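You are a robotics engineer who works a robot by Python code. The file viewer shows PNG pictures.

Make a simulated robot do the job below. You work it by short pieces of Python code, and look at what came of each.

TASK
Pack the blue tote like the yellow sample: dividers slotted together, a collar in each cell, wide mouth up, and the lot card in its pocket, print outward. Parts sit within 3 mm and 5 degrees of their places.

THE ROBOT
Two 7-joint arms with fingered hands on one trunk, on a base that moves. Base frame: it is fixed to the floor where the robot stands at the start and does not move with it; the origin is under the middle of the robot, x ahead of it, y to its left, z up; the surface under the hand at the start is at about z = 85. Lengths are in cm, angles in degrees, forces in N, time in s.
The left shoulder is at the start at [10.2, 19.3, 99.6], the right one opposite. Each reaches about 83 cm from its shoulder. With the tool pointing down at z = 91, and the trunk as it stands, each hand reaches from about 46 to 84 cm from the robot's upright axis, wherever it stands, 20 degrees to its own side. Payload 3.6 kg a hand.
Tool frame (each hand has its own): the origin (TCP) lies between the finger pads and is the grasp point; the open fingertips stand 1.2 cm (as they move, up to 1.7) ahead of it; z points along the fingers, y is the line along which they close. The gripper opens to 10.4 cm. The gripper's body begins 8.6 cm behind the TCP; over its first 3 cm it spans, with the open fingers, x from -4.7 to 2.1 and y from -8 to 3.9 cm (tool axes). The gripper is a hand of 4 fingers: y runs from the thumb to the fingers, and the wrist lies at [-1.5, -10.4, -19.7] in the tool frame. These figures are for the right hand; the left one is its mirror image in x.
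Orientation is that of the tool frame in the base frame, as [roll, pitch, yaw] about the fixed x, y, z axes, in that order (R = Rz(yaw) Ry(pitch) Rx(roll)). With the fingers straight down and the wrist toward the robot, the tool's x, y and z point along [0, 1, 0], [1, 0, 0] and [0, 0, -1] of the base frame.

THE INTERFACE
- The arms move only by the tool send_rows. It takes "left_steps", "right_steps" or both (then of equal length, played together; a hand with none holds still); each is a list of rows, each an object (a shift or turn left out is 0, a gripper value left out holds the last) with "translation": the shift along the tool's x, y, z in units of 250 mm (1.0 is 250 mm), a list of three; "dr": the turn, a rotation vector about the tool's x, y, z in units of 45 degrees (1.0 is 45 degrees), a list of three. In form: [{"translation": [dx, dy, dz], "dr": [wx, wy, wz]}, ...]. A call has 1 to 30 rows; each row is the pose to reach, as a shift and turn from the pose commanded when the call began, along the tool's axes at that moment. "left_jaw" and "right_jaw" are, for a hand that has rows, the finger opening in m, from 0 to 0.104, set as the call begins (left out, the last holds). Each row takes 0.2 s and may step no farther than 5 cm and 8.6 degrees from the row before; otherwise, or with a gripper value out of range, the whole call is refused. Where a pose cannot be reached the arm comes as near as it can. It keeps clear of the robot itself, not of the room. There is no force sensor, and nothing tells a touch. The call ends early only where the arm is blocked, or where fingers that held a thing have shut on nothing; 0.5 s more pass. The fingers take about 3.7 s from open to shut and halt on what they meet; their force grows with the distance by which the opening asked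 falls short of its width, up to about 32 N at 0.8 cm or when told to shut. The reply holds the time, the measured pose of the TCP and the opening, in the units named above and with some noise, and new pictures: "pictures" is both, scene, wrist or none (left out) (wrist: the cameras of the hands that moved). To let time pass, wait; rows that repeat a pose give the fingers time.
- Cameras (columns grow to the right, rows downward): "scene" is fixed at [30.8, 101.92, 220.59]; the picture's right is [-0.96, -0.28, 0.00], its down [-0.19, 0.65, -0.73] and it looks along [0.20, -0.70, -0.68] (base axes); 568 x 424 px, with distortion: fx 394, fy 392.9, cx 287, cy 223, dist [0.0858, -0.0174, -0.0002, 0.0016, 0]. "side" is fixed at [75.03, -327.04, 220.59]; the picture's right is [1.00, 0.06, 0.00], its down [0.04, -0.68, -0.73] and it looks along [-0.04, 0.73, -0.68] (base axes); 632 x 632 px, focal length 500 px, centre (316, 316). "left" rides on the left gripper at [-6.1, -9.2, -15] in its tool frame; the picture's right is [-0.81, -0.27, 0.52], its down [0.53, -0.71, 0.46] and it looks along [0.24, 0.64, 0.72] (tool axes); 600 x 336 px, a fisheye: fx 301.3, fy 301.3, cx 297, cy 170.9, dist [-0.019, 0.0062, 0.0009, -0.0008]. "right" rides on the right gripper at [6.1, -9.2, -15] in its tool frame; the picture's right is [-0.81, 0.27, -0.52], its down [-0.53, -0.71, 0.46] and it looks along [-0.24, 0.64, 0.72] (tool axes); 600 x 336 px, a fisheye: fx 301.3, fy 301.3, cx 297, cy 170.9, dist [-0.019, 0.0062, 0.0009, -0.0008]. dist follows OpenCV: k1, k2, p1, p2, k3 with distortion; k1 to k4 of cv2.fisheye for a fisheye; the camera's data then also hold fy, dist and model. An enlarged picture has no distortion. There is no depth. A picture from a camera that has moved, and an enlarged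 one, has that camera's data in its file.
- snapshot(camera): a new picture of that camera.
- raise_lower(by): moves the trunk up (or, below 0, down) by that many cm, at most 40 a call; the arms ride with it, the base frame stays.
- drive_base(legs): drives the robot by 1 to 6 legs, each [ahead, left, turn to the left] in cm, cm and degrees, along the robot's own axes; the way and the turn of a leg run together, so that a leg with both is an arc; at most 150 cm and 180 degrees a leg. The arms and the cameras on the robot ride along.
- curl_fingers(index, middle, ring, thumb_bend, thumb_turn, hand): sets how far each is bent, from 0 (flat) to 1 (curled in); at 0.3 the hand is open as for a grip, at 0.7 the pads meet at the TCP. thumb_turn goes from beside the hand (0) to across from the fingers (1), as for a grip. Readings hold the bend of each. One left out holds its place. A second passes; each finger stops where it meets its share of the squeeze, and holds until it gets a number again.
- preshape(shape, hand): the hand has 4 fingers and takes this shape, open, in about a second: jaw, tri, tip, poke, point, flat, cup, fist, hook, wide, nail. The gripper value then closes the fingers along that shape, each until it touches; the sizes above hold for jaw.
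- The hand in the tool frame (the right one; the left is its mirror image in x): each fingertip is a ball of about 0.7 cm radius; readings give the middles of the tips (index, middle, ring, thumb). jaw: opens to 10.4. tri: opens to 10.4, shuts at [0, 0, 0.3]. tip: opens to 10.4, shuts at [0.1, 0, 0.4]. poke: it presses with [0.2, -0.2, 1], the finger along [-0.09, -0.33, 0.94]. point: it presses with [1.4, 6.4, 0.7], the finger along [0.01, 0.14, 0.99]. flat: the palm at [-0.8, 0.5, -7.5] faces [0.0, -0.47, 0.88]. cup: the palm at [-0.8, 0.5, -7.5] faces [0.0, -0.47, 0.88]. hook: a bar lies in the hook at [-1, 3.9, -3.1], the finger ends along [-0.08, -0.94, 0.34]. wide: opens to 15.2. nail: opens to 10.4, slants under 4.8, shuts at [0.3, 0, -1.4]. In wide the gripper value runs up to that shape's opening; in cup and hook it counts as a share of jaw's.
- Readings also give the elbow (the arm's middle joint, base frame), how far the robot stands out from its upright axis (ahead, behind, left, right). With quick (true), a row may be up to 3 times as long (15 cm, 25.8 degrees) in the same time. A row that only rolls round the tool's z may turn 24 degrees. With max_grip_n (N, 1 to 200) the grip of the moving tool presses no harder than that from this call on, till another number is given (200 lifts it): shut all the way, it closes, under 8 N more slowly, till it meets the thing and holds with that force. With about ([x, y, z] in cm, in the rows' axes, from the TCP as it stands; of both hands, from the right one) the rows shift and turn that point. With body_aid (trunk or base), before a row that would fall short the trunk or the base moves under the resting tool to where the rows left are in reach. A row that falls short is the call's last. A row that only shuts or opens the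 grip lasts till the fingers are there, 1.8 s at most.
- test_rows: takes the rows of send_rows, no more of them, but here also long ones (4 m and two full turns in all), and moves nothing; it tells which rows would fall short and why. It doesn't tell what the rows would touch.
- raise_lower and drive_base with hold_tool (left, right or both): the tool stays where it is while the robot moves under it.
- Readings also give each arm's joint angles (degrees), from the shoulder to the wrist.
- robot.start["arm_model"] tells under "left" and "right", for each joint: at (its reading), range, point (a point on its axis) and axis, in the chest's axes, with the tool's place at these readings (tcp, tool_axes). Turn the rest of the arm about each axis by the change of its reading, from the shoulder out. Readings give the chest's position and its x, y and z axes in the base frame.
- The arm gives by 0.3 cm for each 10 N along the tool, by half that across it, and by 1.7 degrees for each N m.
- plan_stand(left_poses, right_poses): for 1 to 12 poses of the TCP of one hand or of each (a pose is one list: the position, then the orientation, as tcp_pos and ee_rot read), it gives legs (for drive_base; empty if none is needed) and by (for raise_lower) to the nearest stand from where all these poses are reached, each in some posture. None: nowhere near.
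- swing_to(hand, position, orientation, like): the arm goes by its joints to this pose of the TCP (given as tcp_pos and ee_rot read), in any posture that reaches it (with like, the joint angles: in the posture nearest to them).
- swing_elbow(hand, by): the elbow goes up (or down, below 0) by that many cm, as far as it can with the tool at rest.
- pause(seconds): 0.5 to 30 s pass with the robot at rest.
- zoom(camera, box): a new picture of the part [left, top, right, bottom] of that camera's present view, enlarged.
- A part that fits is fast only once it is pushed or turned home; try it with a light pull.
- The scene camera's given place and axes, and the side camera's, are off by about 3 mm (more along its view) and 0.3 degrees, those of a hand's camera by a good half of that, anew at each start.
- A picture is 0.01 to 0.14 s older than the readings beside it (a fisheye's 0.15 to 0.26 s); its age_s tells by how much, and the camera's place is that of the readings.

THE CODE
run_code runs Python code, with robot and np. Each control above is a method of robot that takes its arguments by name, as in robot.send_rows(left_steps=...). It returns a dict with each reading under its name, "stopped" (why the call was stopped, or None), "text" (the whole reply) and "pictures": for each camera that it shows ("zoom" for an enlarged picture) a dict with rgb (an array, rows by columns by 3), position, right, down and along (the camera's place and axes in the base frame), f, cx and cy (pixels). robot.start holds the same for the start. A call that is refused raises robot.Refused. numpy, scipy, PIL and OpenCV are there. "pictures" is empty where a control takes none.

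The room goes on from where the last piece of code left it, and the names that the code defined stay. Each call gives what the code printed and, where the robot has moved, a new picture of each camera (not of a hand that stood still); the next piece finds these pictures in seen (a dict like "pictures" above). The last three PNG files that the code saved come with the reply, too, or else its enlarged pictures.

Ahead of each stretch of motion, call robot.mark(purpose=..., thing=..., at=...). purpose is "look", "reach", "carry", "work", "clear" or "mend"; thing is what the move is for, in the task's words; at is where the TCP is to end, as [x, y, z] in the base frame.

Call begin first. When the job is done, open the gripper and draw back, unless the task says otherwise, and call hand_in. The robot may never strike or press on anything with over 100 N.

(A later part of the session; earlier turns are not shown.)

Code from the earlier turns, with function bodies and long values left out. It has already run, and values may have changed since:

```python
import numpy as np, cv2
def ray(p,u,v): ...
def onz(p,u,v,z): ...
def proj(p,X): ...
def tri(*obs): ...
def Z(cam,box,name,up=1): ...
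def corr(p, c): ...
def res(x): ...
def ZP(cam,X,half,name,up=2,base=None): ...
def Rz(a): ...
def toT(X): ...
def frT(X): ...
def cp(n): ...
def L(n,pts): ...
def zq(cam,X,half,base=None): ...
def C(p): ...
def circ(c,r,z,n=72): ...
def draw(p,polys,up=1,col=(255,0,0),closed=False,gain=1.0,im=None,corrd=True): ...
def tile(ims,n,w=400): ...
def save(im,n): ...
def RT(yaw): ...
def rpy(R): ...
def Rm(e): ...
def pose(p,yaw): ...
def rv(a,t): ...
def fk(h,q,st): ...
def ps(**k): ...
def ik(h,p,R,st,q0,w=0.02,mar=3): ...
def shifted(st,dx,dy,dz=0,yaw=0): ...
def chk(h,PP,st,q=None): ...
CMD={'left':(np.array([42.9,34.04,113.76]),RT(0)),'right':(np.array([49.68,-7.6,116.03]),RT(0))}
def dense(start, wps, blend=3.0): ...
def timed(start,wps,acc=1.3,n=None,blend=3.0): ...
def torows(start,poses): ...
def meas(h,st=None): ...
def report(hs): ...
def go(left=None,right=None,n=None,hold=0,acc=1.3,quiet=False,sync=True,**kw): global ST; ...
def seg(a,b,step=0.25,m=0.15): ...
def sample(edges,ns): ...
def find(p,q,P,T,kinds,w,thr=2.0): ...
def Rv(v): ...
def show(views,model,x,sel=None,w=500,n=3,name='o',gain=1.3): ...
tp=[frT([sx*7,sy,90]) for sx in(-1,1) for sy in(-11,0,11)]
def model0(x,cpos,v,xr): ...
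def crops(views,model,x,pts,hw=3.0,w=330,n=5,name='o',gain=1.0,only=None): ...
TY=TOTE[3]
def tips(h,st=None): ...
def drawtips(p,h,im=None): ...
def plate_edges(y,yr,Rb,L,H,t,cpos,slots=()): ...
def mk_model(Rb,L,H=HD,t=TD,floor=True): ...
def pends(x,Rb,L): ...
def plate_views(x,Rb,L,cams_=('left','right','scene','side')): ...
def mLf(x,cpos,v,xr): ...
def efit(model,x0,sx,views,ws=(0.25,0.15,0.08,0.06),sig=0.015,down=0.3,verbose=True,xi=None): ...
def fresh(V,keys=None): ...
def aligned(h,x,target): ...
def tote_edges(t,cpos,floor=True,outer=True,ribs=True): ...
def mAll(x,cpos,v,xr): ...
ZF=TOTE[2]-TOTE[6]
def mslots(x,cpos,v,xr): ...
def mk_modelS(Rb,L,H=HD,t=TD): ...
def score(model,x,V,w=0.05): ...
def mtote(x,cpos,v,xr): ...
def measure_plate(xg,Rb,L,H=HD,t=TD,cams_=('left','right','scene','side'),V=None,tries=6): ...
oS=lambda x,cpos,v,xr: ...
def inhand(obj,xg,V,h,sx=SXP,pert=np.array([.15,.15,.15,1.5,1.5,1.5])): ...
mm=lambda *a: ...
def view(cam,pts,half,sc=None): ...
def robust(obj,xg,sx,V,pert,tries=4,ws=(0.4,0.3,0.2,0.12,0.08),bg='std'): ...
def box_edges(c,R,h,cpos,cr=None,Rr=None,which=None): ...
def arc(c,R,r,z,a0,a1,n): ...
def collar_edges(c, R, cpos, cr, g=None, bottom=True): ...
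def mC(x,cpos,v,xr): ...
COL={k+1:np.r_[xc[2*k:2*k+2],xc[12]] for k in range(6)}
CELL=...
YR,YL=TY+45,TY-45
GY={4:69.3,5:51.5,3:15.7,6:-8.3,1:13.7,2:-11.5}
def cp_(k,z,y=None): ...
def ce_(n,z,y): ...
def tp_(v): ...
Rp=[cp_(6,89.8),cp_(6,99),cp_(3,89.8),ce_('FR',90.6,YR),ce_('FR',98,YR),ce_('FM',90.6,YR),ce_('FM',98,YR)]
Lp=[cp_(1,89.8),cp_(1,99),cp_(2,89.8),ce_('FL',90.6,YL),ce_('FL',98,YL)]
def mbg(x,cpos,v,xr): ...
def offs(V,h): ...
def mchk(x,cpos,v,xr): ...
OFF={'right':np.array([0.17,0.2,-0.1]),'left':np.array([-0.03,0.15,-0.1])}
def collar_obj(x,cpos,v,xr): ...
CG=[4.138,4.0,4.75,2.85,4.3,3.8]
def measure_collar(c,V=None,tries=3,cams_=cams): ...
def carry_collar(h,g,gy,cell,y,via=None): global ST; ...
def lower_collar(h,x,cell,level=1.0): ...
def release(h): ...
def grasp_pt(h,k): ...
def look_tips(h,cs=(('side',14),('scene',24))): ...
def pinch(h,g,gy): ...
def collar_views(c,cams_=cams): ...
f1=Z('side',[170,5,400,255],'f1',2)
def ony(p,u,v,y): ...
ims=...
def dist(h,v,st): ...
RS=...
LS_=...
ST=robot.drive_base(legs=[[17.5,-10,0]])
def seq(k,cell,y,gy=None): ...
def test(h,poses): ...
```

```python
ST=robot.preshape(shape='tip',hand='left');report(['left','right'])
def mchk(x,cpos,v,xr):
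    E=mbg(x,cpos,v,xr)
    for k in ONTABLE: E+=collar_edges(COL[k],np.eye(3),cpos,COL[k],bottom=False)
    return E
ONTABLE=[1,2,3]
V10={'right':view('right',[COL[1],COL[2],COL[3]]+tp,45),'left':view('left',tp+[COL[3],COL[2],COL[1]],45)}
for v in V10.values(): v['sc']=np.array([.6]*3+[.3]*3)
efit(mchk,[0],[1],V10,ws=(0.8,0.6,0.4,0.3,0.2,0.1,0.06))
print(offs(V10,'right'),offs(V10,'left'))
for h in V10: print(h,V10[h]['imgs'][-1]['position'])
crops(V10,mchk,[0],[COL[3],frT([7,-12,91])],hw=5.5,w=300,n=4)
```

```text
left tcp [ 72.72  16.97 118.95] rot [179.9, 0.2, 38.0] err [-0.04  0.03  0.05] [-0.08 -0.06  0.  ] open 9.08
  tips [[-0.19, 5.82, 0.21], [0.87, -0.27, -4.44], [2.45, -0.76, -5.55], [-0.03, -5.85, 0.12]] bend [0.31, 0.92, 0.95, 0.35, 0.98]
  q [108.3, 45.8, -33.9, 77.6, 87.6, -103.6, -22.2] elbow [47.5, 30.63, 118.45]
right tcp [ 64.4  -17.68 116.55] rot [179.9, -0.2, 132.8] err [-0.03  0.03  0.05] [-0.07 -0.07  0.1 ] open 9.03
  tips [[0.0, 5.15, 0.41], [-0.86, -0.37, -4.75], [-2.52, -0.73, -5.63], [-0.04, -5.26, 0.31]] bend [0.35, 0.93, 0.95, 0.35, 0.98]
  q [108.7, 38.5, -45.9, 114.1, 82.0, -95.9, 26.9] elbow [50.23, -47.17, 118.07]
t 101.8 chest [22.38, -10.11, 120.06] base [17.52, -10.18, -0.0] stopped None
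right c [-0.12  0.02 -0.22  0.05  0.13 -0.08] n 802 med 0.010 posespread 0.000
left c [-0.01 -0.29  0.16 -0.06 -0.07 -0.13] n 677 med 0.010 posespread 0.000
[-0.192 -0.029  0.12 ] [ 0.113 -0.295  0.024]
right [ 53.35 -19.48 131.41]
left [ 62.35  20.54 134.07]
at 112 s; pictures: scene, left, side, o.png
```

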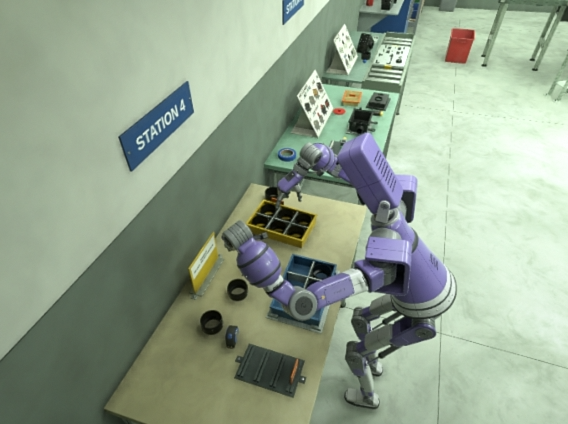

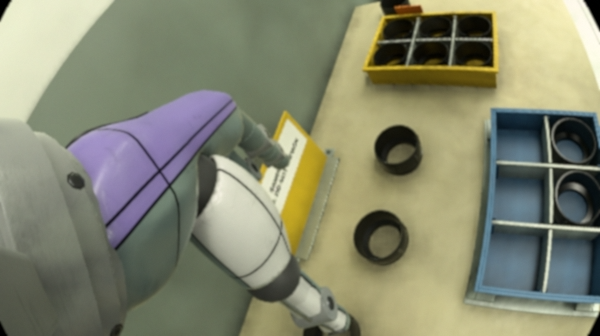

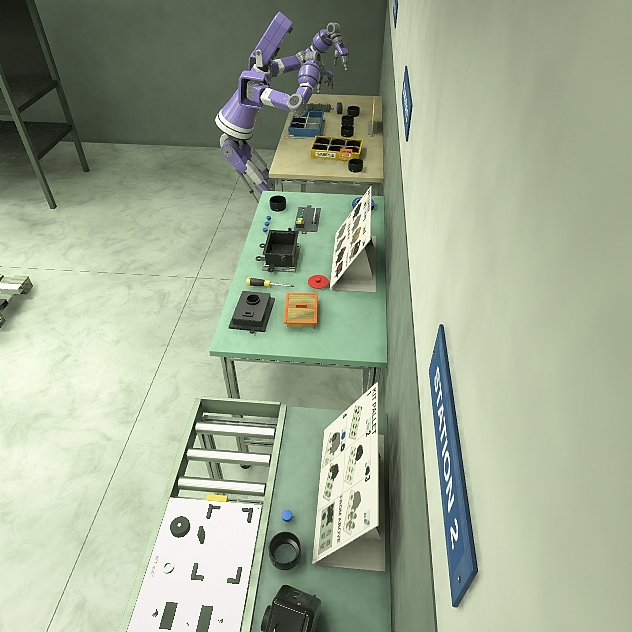

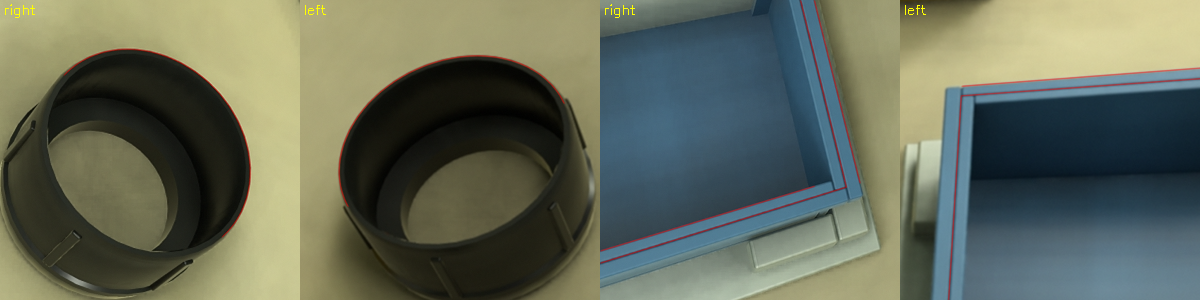

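```python
CSTAT={'left':V10['left']['c'].copy()}
OFF['right']=np.array([0.1,0.05,-0.1])
g=grasp_pt('right',3)
robot.mark(purpose='reach',thing='collar',at=[float(a) for a in g])
go(right=[(g+[0,0,8],RT(GY[3]),4.2,4),(g+[0,0,3.5],RT(GY[3]),1.3)],right_jaw=0.096)
def mid_err(h,k):
    # place of the hand by its camera, taking the known collar and tote as landmarks
    V={h:view(h,[COL[k]-[0,0,1]],85)};V[h]['imgs']+=view(h,[COL[j] for j in ONTABLE if j!=k]+tp,50)['imgs']
    m=lambda x,cpos,v,xr:mchk(x,cpos,v,xr)+collar_obj(np.r_[COL[k],0,0],cpos,v,np.r_[COL[k],0,0])
    efit(m,[0],[1],V,ws=(0.5,0.4,0.3,0.2,0.1,0.06));o=offs(V,h);print('camera offset',o,'hand-collar',meas(h)[0]+o-COL[k]);return V,m
V,m=mid_err('right',3)
save(tile(look_tips('right'),2,520),'o')
```

```text
rows 11
right tcp [78.51 -7.35 93.12] rot [-180.0, 0.1, 106.0] err [-0.07 -0.1   0.  ] [-0.1  -0.03  0.3 ] open 9.31
  tips [[0.04, 5.48, 0.43], [-0.86, -0.37, -4.75], [-2.52, -0.73, -5.63], [0.05, -5.6, 0.29]] bend [0.33, 0.93, 0.95, 0.34, 0.97]
  q [92.8, 16.0, -67.9, 84.4, 39.4, -75.7, 46.0] elbow [52.81, -35.18, 108.03]
t 115.3 chest [22.37, -10.1, 120.06] base [17.51, -10.18, -0.0] stopped None
right c [-0.09  0.01 -0.11 -0.04  0.03 -0.2 ] n 292 med 0.005 posespread 0.000
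camera offset [-0.125  0.036  0.03 ] hand-collar [-0.069 -0.008  2.942]
at 120 s; pictures: scene, right, side, o.png
```

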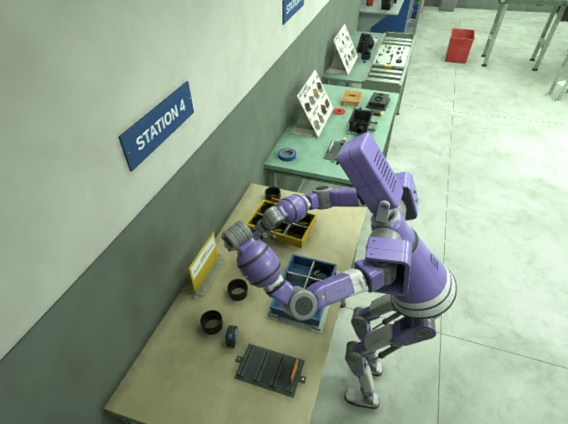

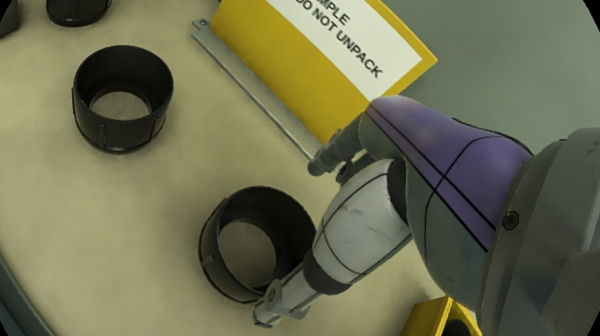

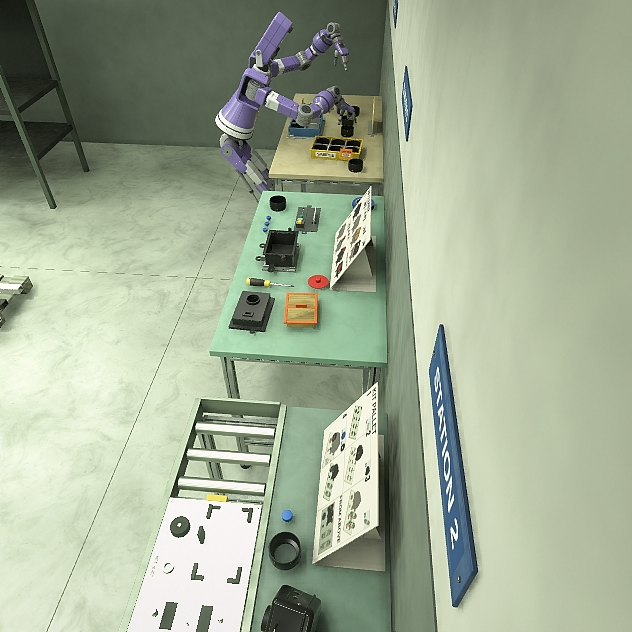

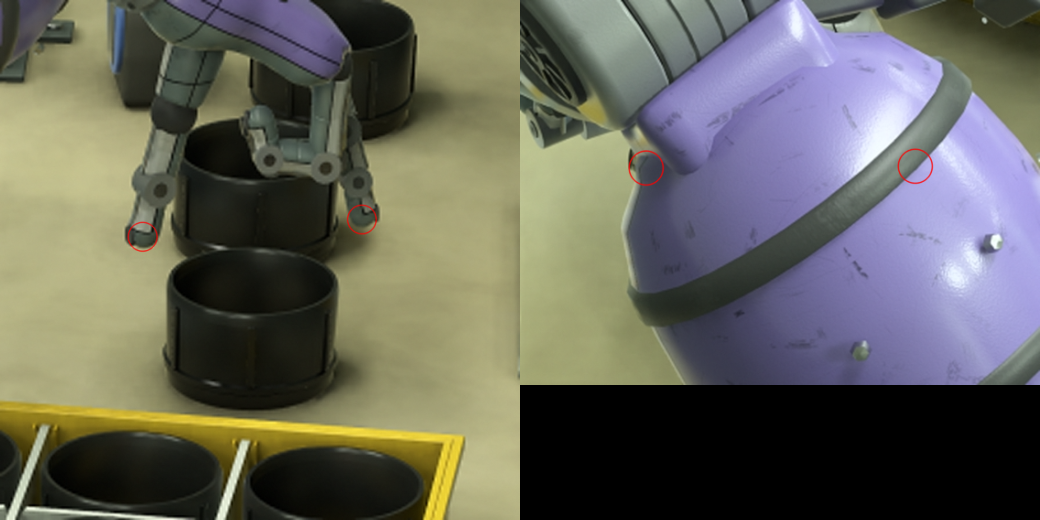

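```python
pinch('right',g,GY[3]);ONTABLE=[1,2]
chk('right',{'up':cp_(3,99),'mid':pose([62,2,99],30),'NLh':ce_('NL',99,YR),'NL':ce_('NL',90.5,YR)},ST)
test('right',seq(3,'NL',YR)[2:]+seq(6,'FR',YR));
```

```text
rows 1
right tcp [78.57 -7.29 89.58] rot [179.9, 0.0, 106.0] err [-0.01 -0.04 -0.04] [ 0.03 -0.1   0.3 ] open 7.62
  tips [[-0.12, 4.45, 0.39], [-0.92, -0.28, -5.22], [-2.47, -0.73, -5.98], [-0.01, -4.8, 0.28]] bend [0.4, 0.96, 0.98, 0.4, 0.99]
  q [89.5, 15.6, -69.1, 82.5, 36.4, -72.0, 46.3] elbow [52.22, -35.06, 106.38]
t 125.4 chest [22.37, -10.11, 120.06] base [17.51, -10.18, -0.0] stopped None
up         [ 98.  15. -65.  85.  43. -82.  45.] 0.00 0.00 elbow [ 54. -35. 111.] d 48.1
mid        [ 95.   9. -70. 112.  42. -94.  58.] 0.00 0.00 elbow [ 54. -32. 109.] d 38.6
NLh        [  93.  -10.  -79.  117.   39. -102.   67.] 0.00 0.00 elbow [ 52. -21. 108.] d 36.3
NL         [ 87.  -6. -90. 115.  29. -92.  68.] 0.00 0.00 elbow [ 51. -23. 104.] d 37.3
every row is in reach
at 126 s; pictures: scene, right, side
```

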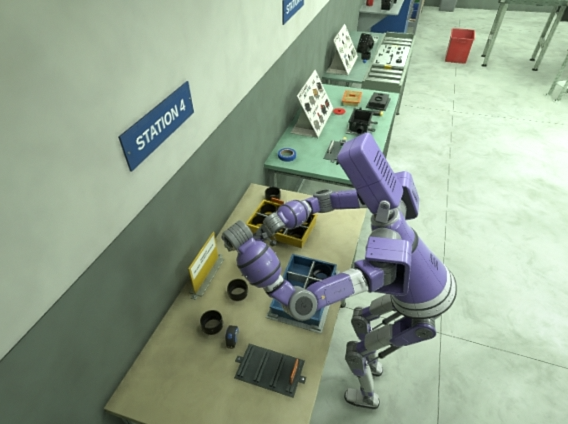

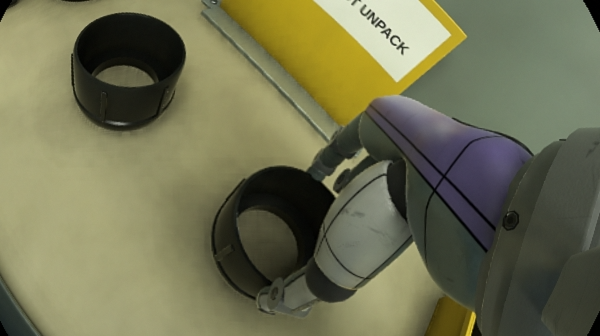

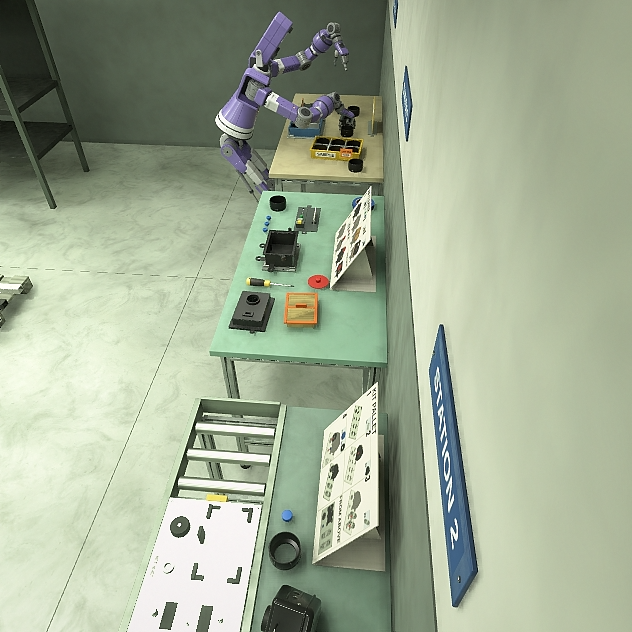

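```python
carry_collar('right',g,GY[3],'NL',YR)
x,V9=measure_collar(np.r_[CELL['NL'][:2],97.0])
```

```text
right tcp [47.12 11.22 96.35] rot [-179.8, 0.0, 132.8] err [-0.18  0.01 -0.07] [-0.14  0.15 -0.13] open 7.56
  tips [[-0.12, 4.45, 0.39], [-0.89, -0.33, -5.87], [-2.54, -0.44, -6.41], [0.01, -4.73, 0.3]] bend [0.4, 1.0, 1.0, 0.41, 0.99]
  q [104.8, -7.4, -90.0, 117.1, 44.5, -89.8, 79.1] elbow [54.2, -22.46, 113.08]
t 131.8 chest [22.43, -10.05, 120.16] base [17.51, -10.18, -0.0] stopped None
scene c [ 0.06 -0.59 -0.08  0.02  0.2   0.05] n 106 med 0.020 posespread 0.000
side c [-0.01 -0.05  0.06 -0.02  0.14  0.11] n 429 med 0.018 posespread 0.000
left c [-0.02 -0.3   0.15 -0.06 -0.07 -0.12] n 572 med 0.013 posespread 0.000
right c [-0.06  0.15 -0.22 -0.01  0.18 -0.23] n 288 med 0.009 posespread 0.000
scores [183, 158, 186] 184
top T [-5.043  9.292 96.907] tilt [-0.614 -0.777] bottom T [-4.976  9.244 92.158] sd [0.021 0.019 0.016 0.268 0.272]
at 141 s; pictures: scene, right, side, o.png
```

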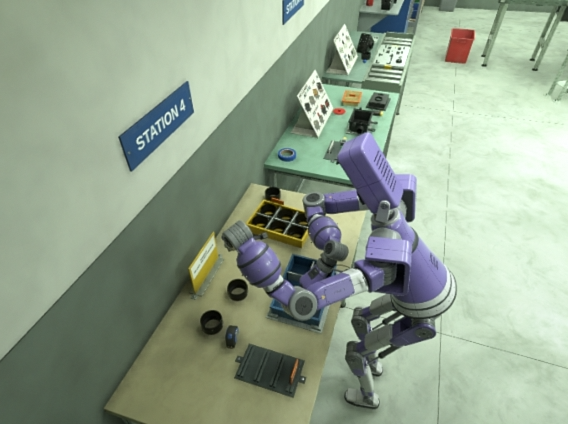

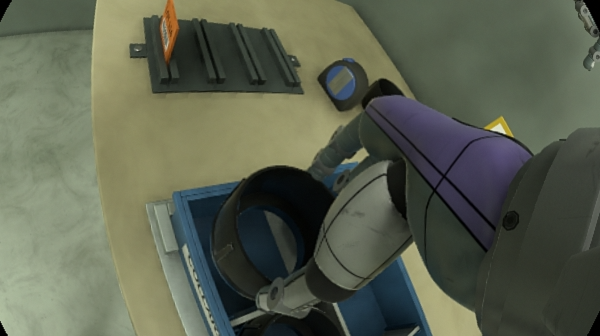

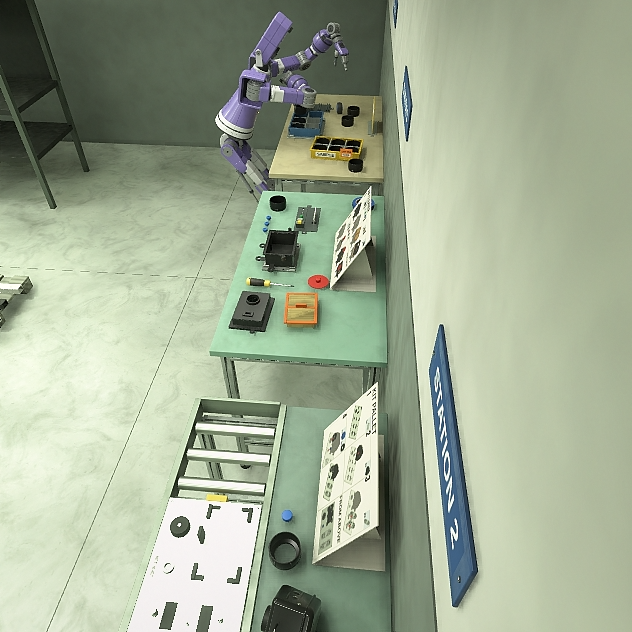

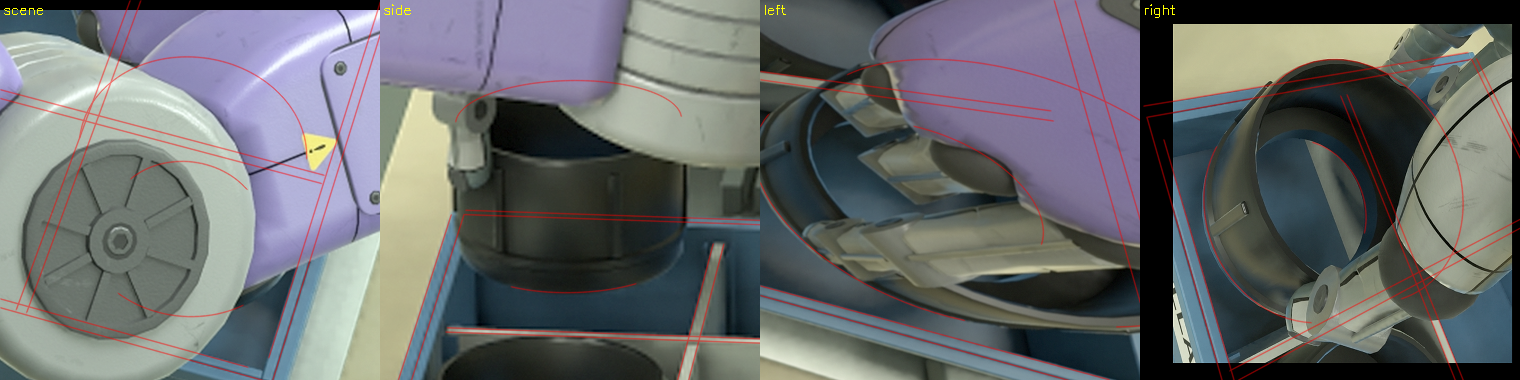

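```python
x,V9=measure_collar(x[:3],cams_=('side','left','right'))
lower_collar('right',x,'NL',0.5)
def check_cell(h,cell,cs):
    P=CELL[cell]+[0,0,90];ims=[]
    for k,hf in cs:
        p=zq(k,P,hf)
        if k in CSTAT: ims.append(draw(corr(p,CSTAT[k]),[circ(CELL[cell],4.14,ZF+4.75)],closed=True,gain=1.3,corrd=False))
        elif k==h: ims.append(draw(p,[],gain=1.5))
        else: ims.append(draw(p,[circ(CELL[cell],4.14,ZF+4.75)],closed=True,gain=1.3))
    save(tile(ims,len(ims),480),'o')
check_cell('right','NL',(('side',14),('left',50),('right',90)))
```

```text
side c [-0.01 -0.05  0.06 -0.02  0.14  0.11] n 418 med 0.018 posespread 0.000
left c [-0.02 -0.3   0.14 -0.07 -0.08 -0.12] n 568 med 0.013 posespread 0.000
right c [ 0.03  0.18 -0.28  0.08  0.04 -0.14] n 279 med 0.007 posespread 0.000
scores [163, 163, 163] 161
top T [-5.018  9.258 96.942] tilt [ 0.197 -0.112] bottom T [-5.009  9.275 92.192] sd [0.022 0.02  0.016 0.264 0.278]
trim [ 0.281  0.204 -0.501]
rows 9
right tcp [47.42 11.36 90.37] rot [-179.9, 0.0, 132.8] err [-0.16 -0.06 -0.1 ] [ 0.03  0.02 -0.13] open 7.47
  tips [[-0.05, 4.53, 0.39], [-0.89, -0.33, -5.87], [-2.54, -0.44, -6.41], [0.16, -4.73, 0.28]] bend [0.4, 1.0, 1.0, 0.41, 0.99]
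  q [91.8, -5.9, -92.7, 114.1, 32.1, -89.4, 72.9] elbow [52.29, -23.21, 106.64]
t 155.5 chest [22.49, -10.0, 120.02] base [17.51, -10.18, -0.0] stopped None
at 159 s; pictures: scene, right, side, o.png
```

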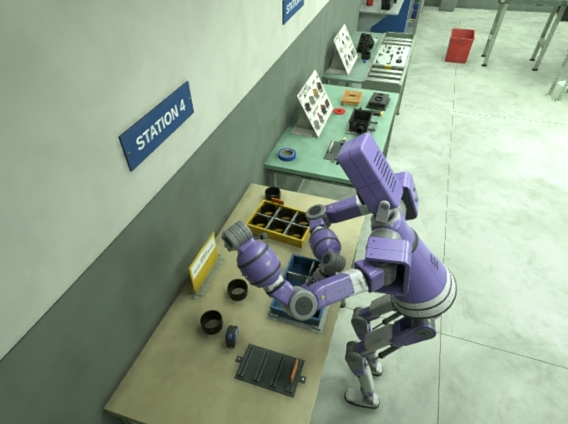

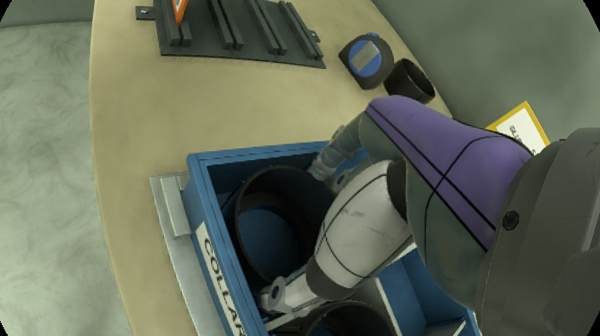

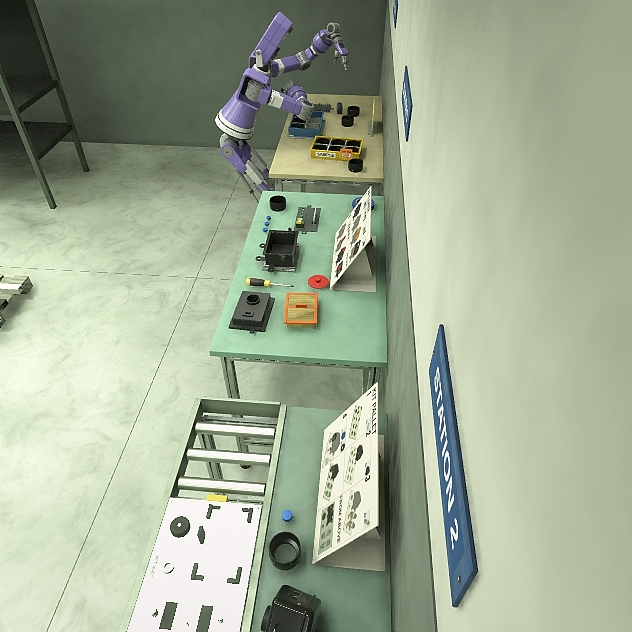

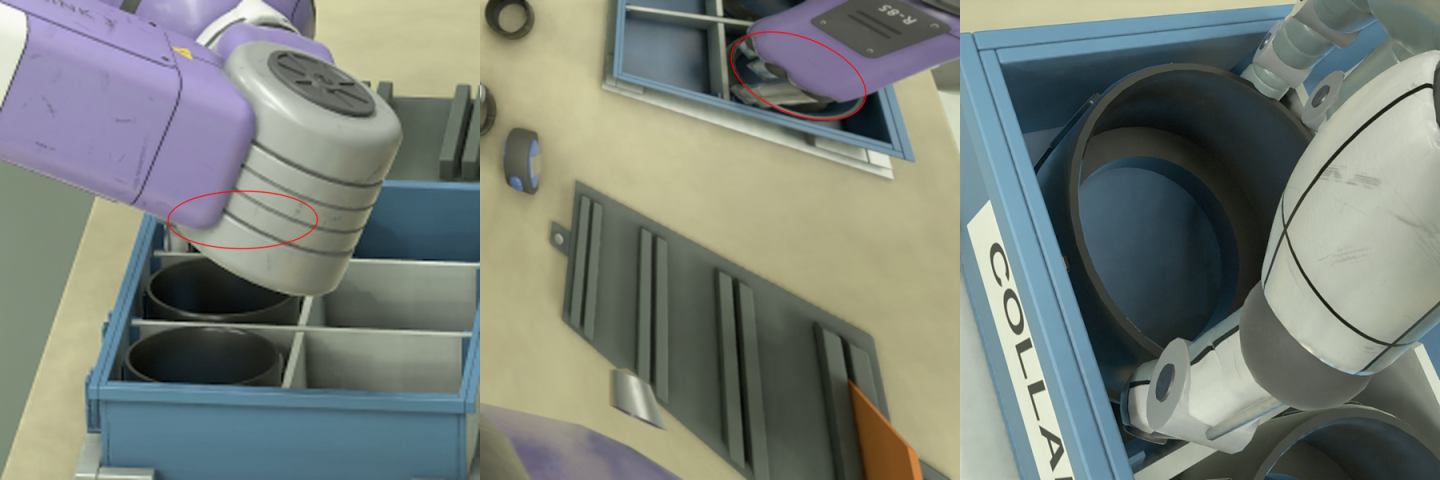

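```python
sc1=tri((cp('a3'),789,766),(cp('a1'),553,266))[0];sc2=tri((cp('a3'),933,776),(cp('a1'),395,223))[0];print('sample card',sc1,sc2)
assert min(sc1[1],sc2[1])>-50 and sc1[2]<94
def release(h):
    p,R=CMD[h]
    robot.mark(purpose='clear',thing='collar',at=[float(p[0]),float(p[1]),float(p[2]+5)])
    go(**{h:[],h+'_jaw':0.088},n=1)
    t=np.array(ST[h+'_fingertips']);assert t[0,1]-t[3,1]>9.7
    return [(p+[0,0,1.8],R,0.8,0),(p+[0,0,7],R,3,3.5)]
W=release('right')
OFF['right']=np.array([0.12,0.05,-0.08])
g=grasp_pt('right',6)
robot.mark(purpose='reach',thing='collar',at=[float(a) for a in g])
go(right=W+[(g+[0,0,10],RT(GY[6]),4.2,4),(g+[0,0,3.5],RT(GY[6]),1.3)])
ONTABLE=[1,2,6]
V,m=mid_err('right',6)
save(tile(look_tips('right'),2,520),'o')
```

```text
sample card [ 74.54 -45.53  93.29] [ 81.5  -46.34  93.31]
rows 1
right tcp [47.4  11.33 90.23] rot [-179.7, 0.0, 132.8] err [-0.18 -0.09 -0.24] [-0.11  0.16 -0.13] open 8.96
  tips [[-0.06, 5.01, 0.44], [-0.88, -0.25, -5.58], [-2.52, -0.51, -6.2], [0.05, -5.04, 0.4]] bend [0.36, 0.99, 1.0, 0.36, 0.98]
  q [91.8, -5.9, -92.7, 114.0, 32.3, -89.4, 72.9] elbow [52.03, -23.37, 106.18]
t 161.1 chest [22.48, -10.0, 120.02] base [17.51, -10.18, -0.0] stopped None
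STOPPED time: 162.9
left_tcp_pos: [72.74, 16.89, 118.86]
left_ee_rot: [180.0, 0.2, 38.0]
left_opening: 9.77
left_shape: tip
left_bend: [0.3, 0.92, 0.95, 0.35, 0.97]
left_fingertips: [[0.05, 5.96, 0.24], [0.8, -0.23, -4.63], [2.45, -0.76, -5.55], [0.01, -6.05, 0.15]]
left_joint angles: [108.2, 45.8, -33.9, 77.7, 87.6, -103.6, -22.2]
left_elbow: [47.23, 30.6, 118.02]
right_tcp_pos: [48.26, 10.12, 96.89]
right_ee_rot: [-180.0, 0.0, 132.3]
right_opening: 8.55
right_shape: tip
right_bend: [0.36, 0.93, 0.95, 0.37, 0.98]
right_fingertips: [[0.0, 5.0, 0.29], [-0.85, -0.42, -4.64], [-2.49, -0.7, -5.53], [-0.05, -5.17, 0.3]]
right_joint angles: [103.5, -5.3, -87.4, 118.3, 44.2, -91.7, 76.8]
right_elbow: [54.27, -23.46, 112.75]
right joints allow a turn about the tool's z of: [50.0, -150.0]
trunk travel left (down, up): [-42.4, 11.2]
robot x, y, heading: [17.52, -10.18, -0.0]
stands out: [60.7, 26.0, 48.3, 26.0]
chest position: [22.49, -10.03, 120.04]
chest axes: [[0.8977, 0.0001, -0.4405], [0.0, 1.0, 0.0003], [0.4405, -0.0003, 0.8977]]
stopped in row 5 (right hand): the held thing left the tool; the commanded pose is now the measured one
rows 27
right tcp [48.26 10.12 96.89] rot [-180.0, 0.0, 132.3] err [-35.53  65.51   3.75] [-0.   0.  50.6] open 8.55
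  tips [[0.0, 5.0, 0.29], [-0.85, -0.42, -4.64], [-2.49, -0.7, -5.53], [-0.05, -5.17, 0.3]] bend [0.36, 0.93, 0.95, 0.37, 0.98]
  q [103.5, -5.3, -87.4, 118.3, 44.2, -91.7, 76.8] elbow [54.27, -23.46, 112.75]
t 162.9 chest [22.49, -10.03, 120.04] base [17.52, -10.18, -0.0] stopped stopped in row 5 (right hand): the held thing left the tool; the commanded pose is now the measured one
right c [-0.12  0.06 -0.26  0.07  0.15 -0.21] n 180 med 0.005 posespread 0.010
camera offset [-0.211 -0.071  0.138] hand-collar [-35.593  65.489   6.82 ]
at 169 s; pictures: scene, right, side, o.png
```

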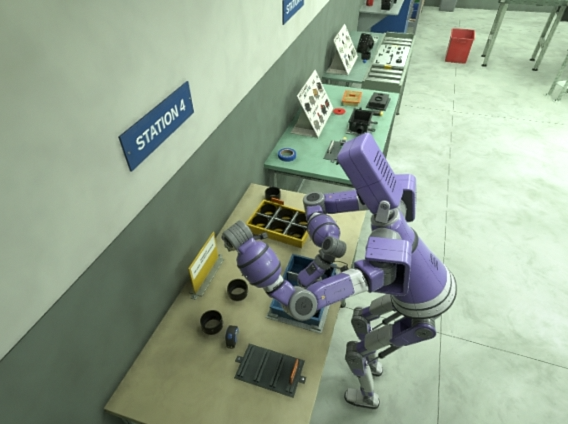

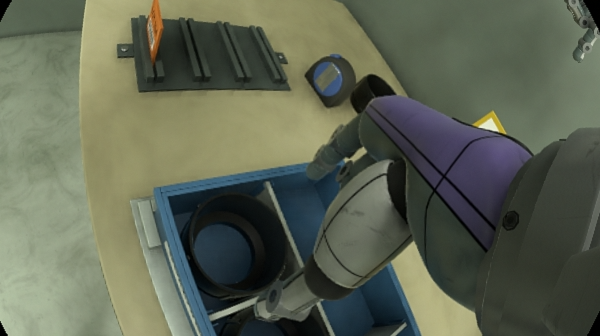

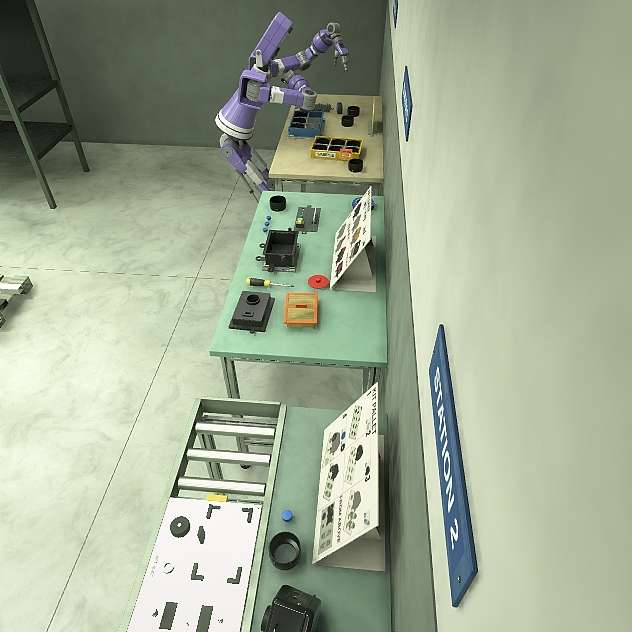

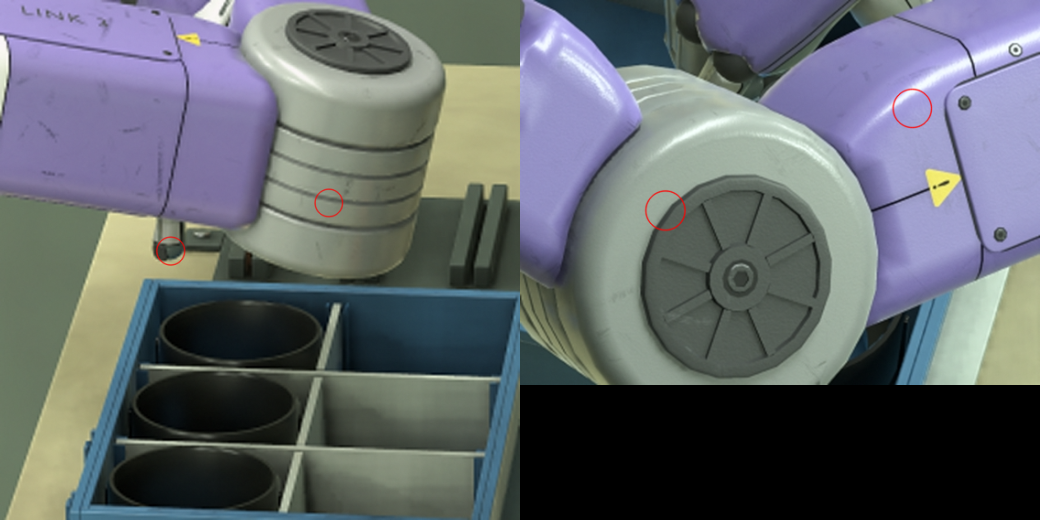

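```python
CMD['right']=meas('right')
_go=go
def go(left=None,right=None,**kw):
    r=_go(left=left,right=right,**kw)
    if r['stopped']:
        for h,w in (('left',left),('right',right)):
            if w is not None: CMD[h]=meas(h)
        raise RuntimeError(r['stopped'])
    return r
def seated(cells,V):
    def m(x,cpos,v,xr):
        E=mbg(x,cpos,v,xr)
        for i,n in enumerate(cells):
            y=x[3*i:3*i+3];yr=xr[3*i:3*i+3];d=cpos-yr;az=np.degrees(np.arctan2(d[1],d[0]))
            E+=collar_edges(y,np.eye(3),cpos,yr,bottom=False)
            if np.degrees(np.arctan2(d[2]+4,np.hypot(d[0],d[1])))>42: E.append(arc(y,np.eye(3),CG[3],-CG[2],az+130,az+230,30))
        return E
    x,sd=efit(m,np.concatenate([CELL[n]+[0,0,ZF+4.73] for n in cells]),[.3,.3,.15]*len(cells),V,ws=(0.3,0.2,0.12,0.07),verbose=False)
    for i,n in enumerate(cells): print(n,'off',np.round(Rz(-TY)@(x[3*i:3*i+3]-CELL[n]-[0,0,ZF+4.73]),2),'sd',np.round(sd[3*i:3*i+3],2))
    return x,m
Vs=collar_views(CELL['NL']+[0,0,91],('side','left','right'))
x,m=seated(['NL','NM'],Vs)
crops(Vs,m,x,[CELL['NL']+[0,0,90]],hw=7,w=380,n=3,gain=1.3,name='o2')
assert np.abs(x[:3]-CELL['NL']-[0,0,ZF+4.73]).max()<0.2
go(right=[([54,0,99.5],RT(35),4.2,4),(g+[0,0,10],RT(GY[6]),4.2,4),(g+[0,0,3.5],RT(GY[6]),1.3)],right_jaw=0.096)
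V,m=mid_err('right',6)
save(tile(look_tips('right'),2,520),'o')
```

```text
NL off [ 0.17 -0.01  0.03] sd [0.01 0.01 0.02]
NM off [-0.1   0.22 -0.12] sd [0.03 0.02 0.02]
rows 23
right tcp [ 83.53 -55.41  93.29] rot [-179.9, 0.1, 81.6] err [-0.26 -0.02  0.15] [-0.08  0.11 -0.1 ] open 9.6
  tips [[-0.02, 5.46, 0.2], [-0.85, -0.42, -4.64], [-2.49, -0.7, -5.53], [0.03, -5.59, 0.34]] bend [0.32, 0.93, 0.95, 0.33, 0.98]
  q [100.7, 54.4, -73.6, 56.7, 73.0, -52.0, 12.2] elbow [44.32, -53.02, 114.48]
t 185.4 chest [22.5, -10.0, 120.02] base [17.52, -10.18, -0.0] stopped None
right c [-0.14  0.13 -0.18  0.08 -0.02 -0.16] n 161 med 0.008 posespread 0.000
camera offset [-0.205  0.131  0.006] hand-collar [-0.317  0.161  3.088]
at 189 s; pictures: scene, right, side, o2.png, o.png
```

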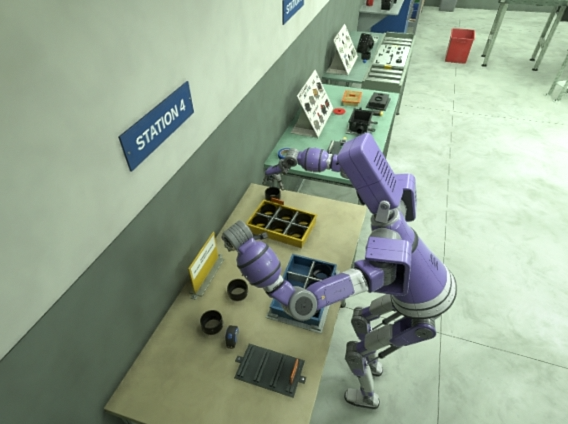

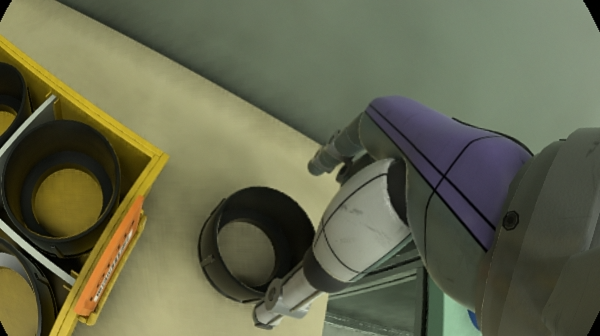

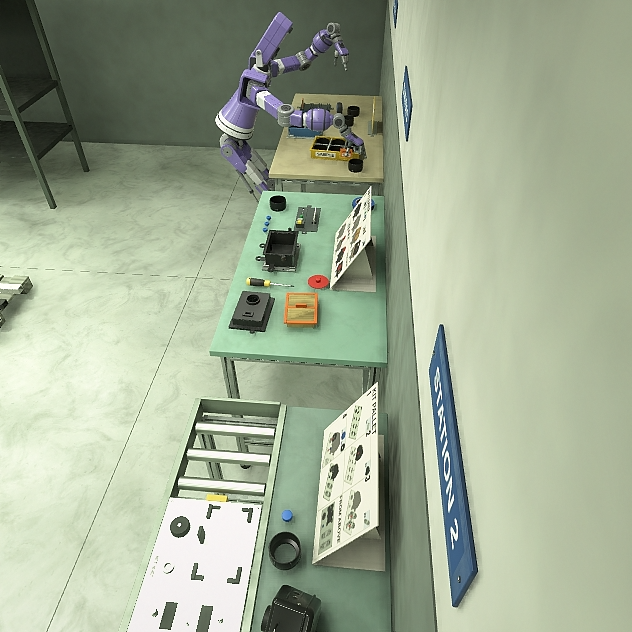

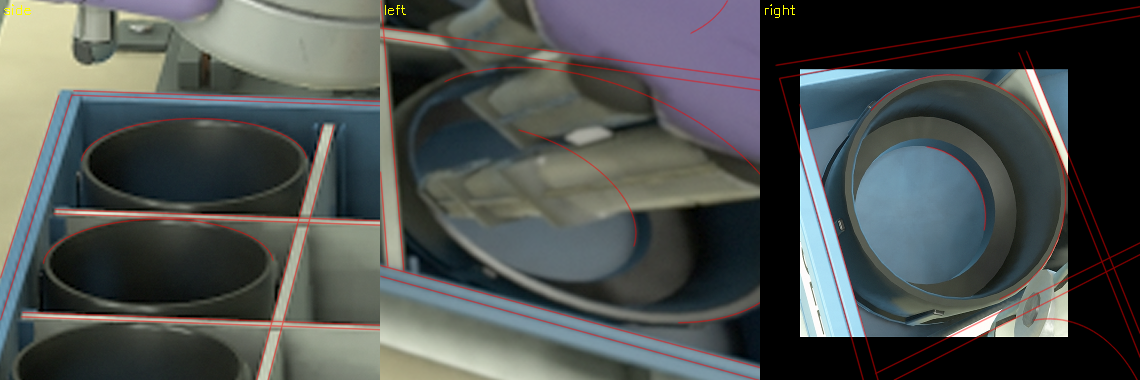

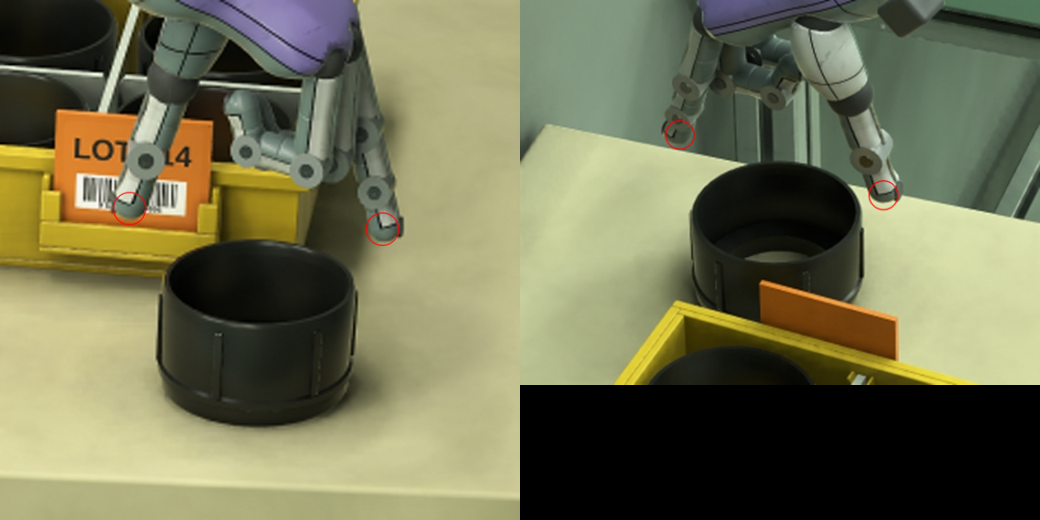

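```python
g=g+[0.15,-0.03,0]
def pinch(h,g,gy):
    go(**{h:[(g,RT(gy),0.9)]},quiet=True)
    go(**{h:[],h+'_jaw':0.0},n=1,max_grip_n=12)
    t=np.array(ST[h+'_fingertips']);assert 8.9<t[0,1]-t[3,1]<9.7
pinch('right',g,GY[6]);ONTABLE=[1,2]
def carry_collar(h,g,gy,cell,y,lift=9.5):
    global ST
    t=np.r_[CELL[cell][:2]+OFF[h][:2],g[2]+6.8]
    robot.mark(purpose='carry',thing='collar',at=[float(t[0]),float(t[1]),float(g[2]+0.8)])
    W=[(g+[0,0,1.2],RT(gy),1.0,0),(g+[0,0,lift],RT(gy),3,3.0),(t+[0,0,3.0],RT(y),3.6,2.2),(t,RT(y),1.2)]
    go(**{h:W},quiet=True)
    ST=robot.pause(seconds=0.5);report([h])
OFF['right']=np.array([0.22,0.15,-0.08])
carry_collar('right',g,GY[6],'FR',YR,lift=13.5)
x,V9=measure_collar(np.r_[CELL['FR'][:2],97.0])
```

```text
rows 1
right tcp [ 83.68 -55.35  89.83] rot [-179.9, 0.2, 81.6] err [-0.26  0.07  0.19] [-0.18  0.13 -0.1 ] open 7.68
  tips [[0.08, 4.62, 0.38], [-0.98, -0.4, -5.28], [-2.47, -0.65, -6.17], [-0.02, -4.69, 0.3]] bend [0.4, 0.96, 0.99, 0.4, 0.99]
  q [97.0, 52.5, -73.2, 53.5, 73.0, -47.9, 11.0] elbow [44.47, -52.15, 113.0]
t 194.6 chest [22.5, -10.0, 120.01] base [17.51, -10.18, -0.0] stopped None
right tcp [56.09 -8.05 96.62] rot [179.9, -0.3, 132.7] err [-0.12 -0.07  0.18] [ 0.29  0.13 -0.23] open 7.63
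  tips [[-0.02, 4.47, 0.41], [-0.91, -0.3, -5.78], [-2.51, -0.55, -6.64], [-0.02, -4.69, 0.3]] bend [0.4, 1.0, 1.0, 0.4, 0.99]
  q [102.4, 35.4, -82.7, 134.7, 51.0, -76.1, 57.3] elbow [50.69, -44.98, 112.89]
t 200.9 chest [22.49, -10.0, 120.03] base [17.51, -10.18, -0.0] stopped None
scene c [ 0.06 -0.59 -0.08  0.02  0.2   0.06] n 256 med 0.013 posespread 0.000
side c [-0.01 -0.05  0.06 -0.02  0.15  0.11] n 368 med 0.020 posespread 0.000
left c [-0.05 -0.34  0.13 -0.   -0.04 -0.18] n 588 med 0.018 posespread 0.000
right c [-0.11  0.14 -0.22  0.14  0.08 -0.24] n 489 med 0.011 posespread 0.010
scores [278, 276, 276] 276
top T [ 4.65  -9.437 96.943] tilt [-0.056 -0.163] bottom T [ 4.664 -9.441 92.193] sd [0.017 0.017 0.012 0.192 0.233]
at 212 s; pictures: scene, right, side, o.png
```

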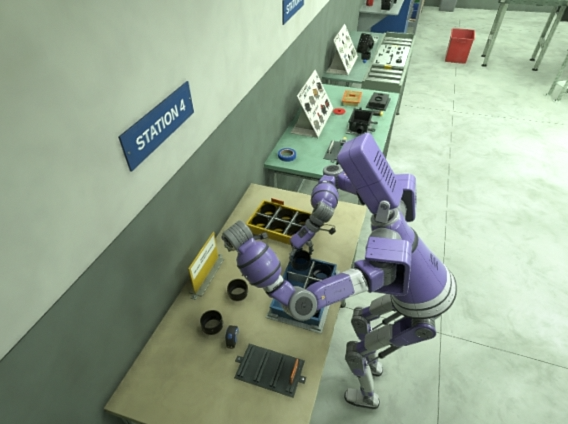

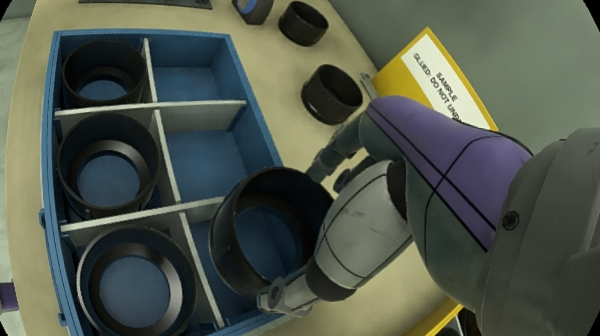

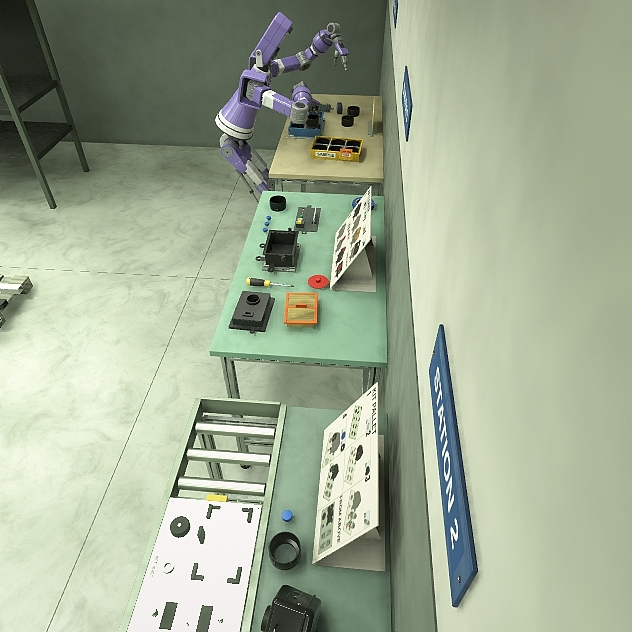

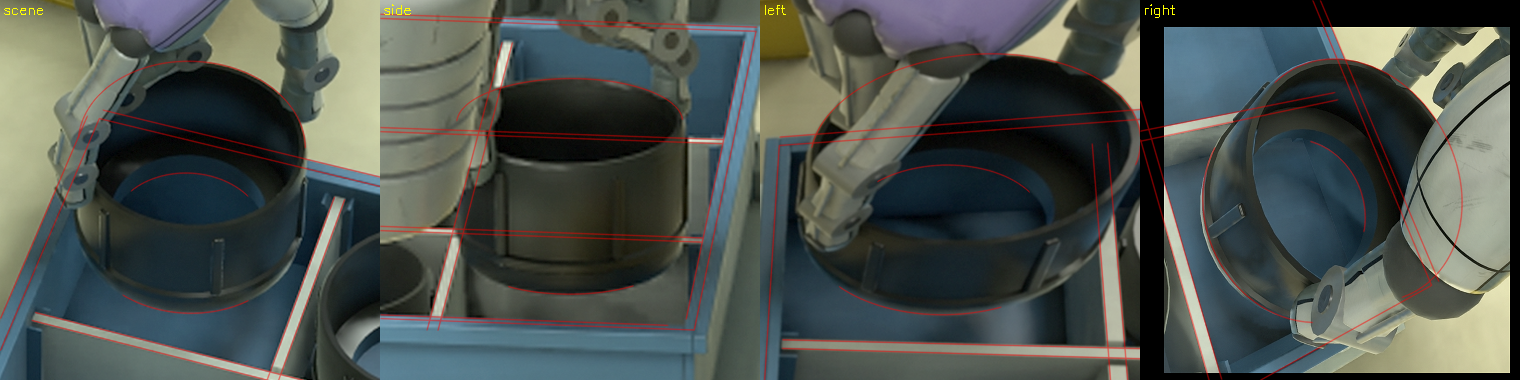

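```python
lower_collar('right',x,'FR',0.5)
check_cell('right','FR',(('scene',24),('left',50),('right',90)))
```

```text
trim [ 0.082 -0.044 -0.5  ]
rows 9
right tcp [56.35 -8.   90.6 ] rot [179.9, -0.3, 132.7] err [0.06 0.02 0.11] [ 0.26  0.05 -0.23] open 7.6
  tips [[-0.02, 4.47, 0.41], [-0.91, -0.3, -5.78], [-2.51, -0.55, -6.64], [-0.02, -4.69, 0.3]] bend [0.4, 1.0, 1.0, 0.4, 0.99]
  q [95.6, 35.8, -88.5, 132.1, 40.3, -71.3, 57.2] elbow [49.72, -45.36, 109.67]
t 215.6 chest [22.51, -10.07, 119.98] base [17.52, -10.18, -0.0] stopped None
at 219 s; pictures: scene, right, side, o.png
```

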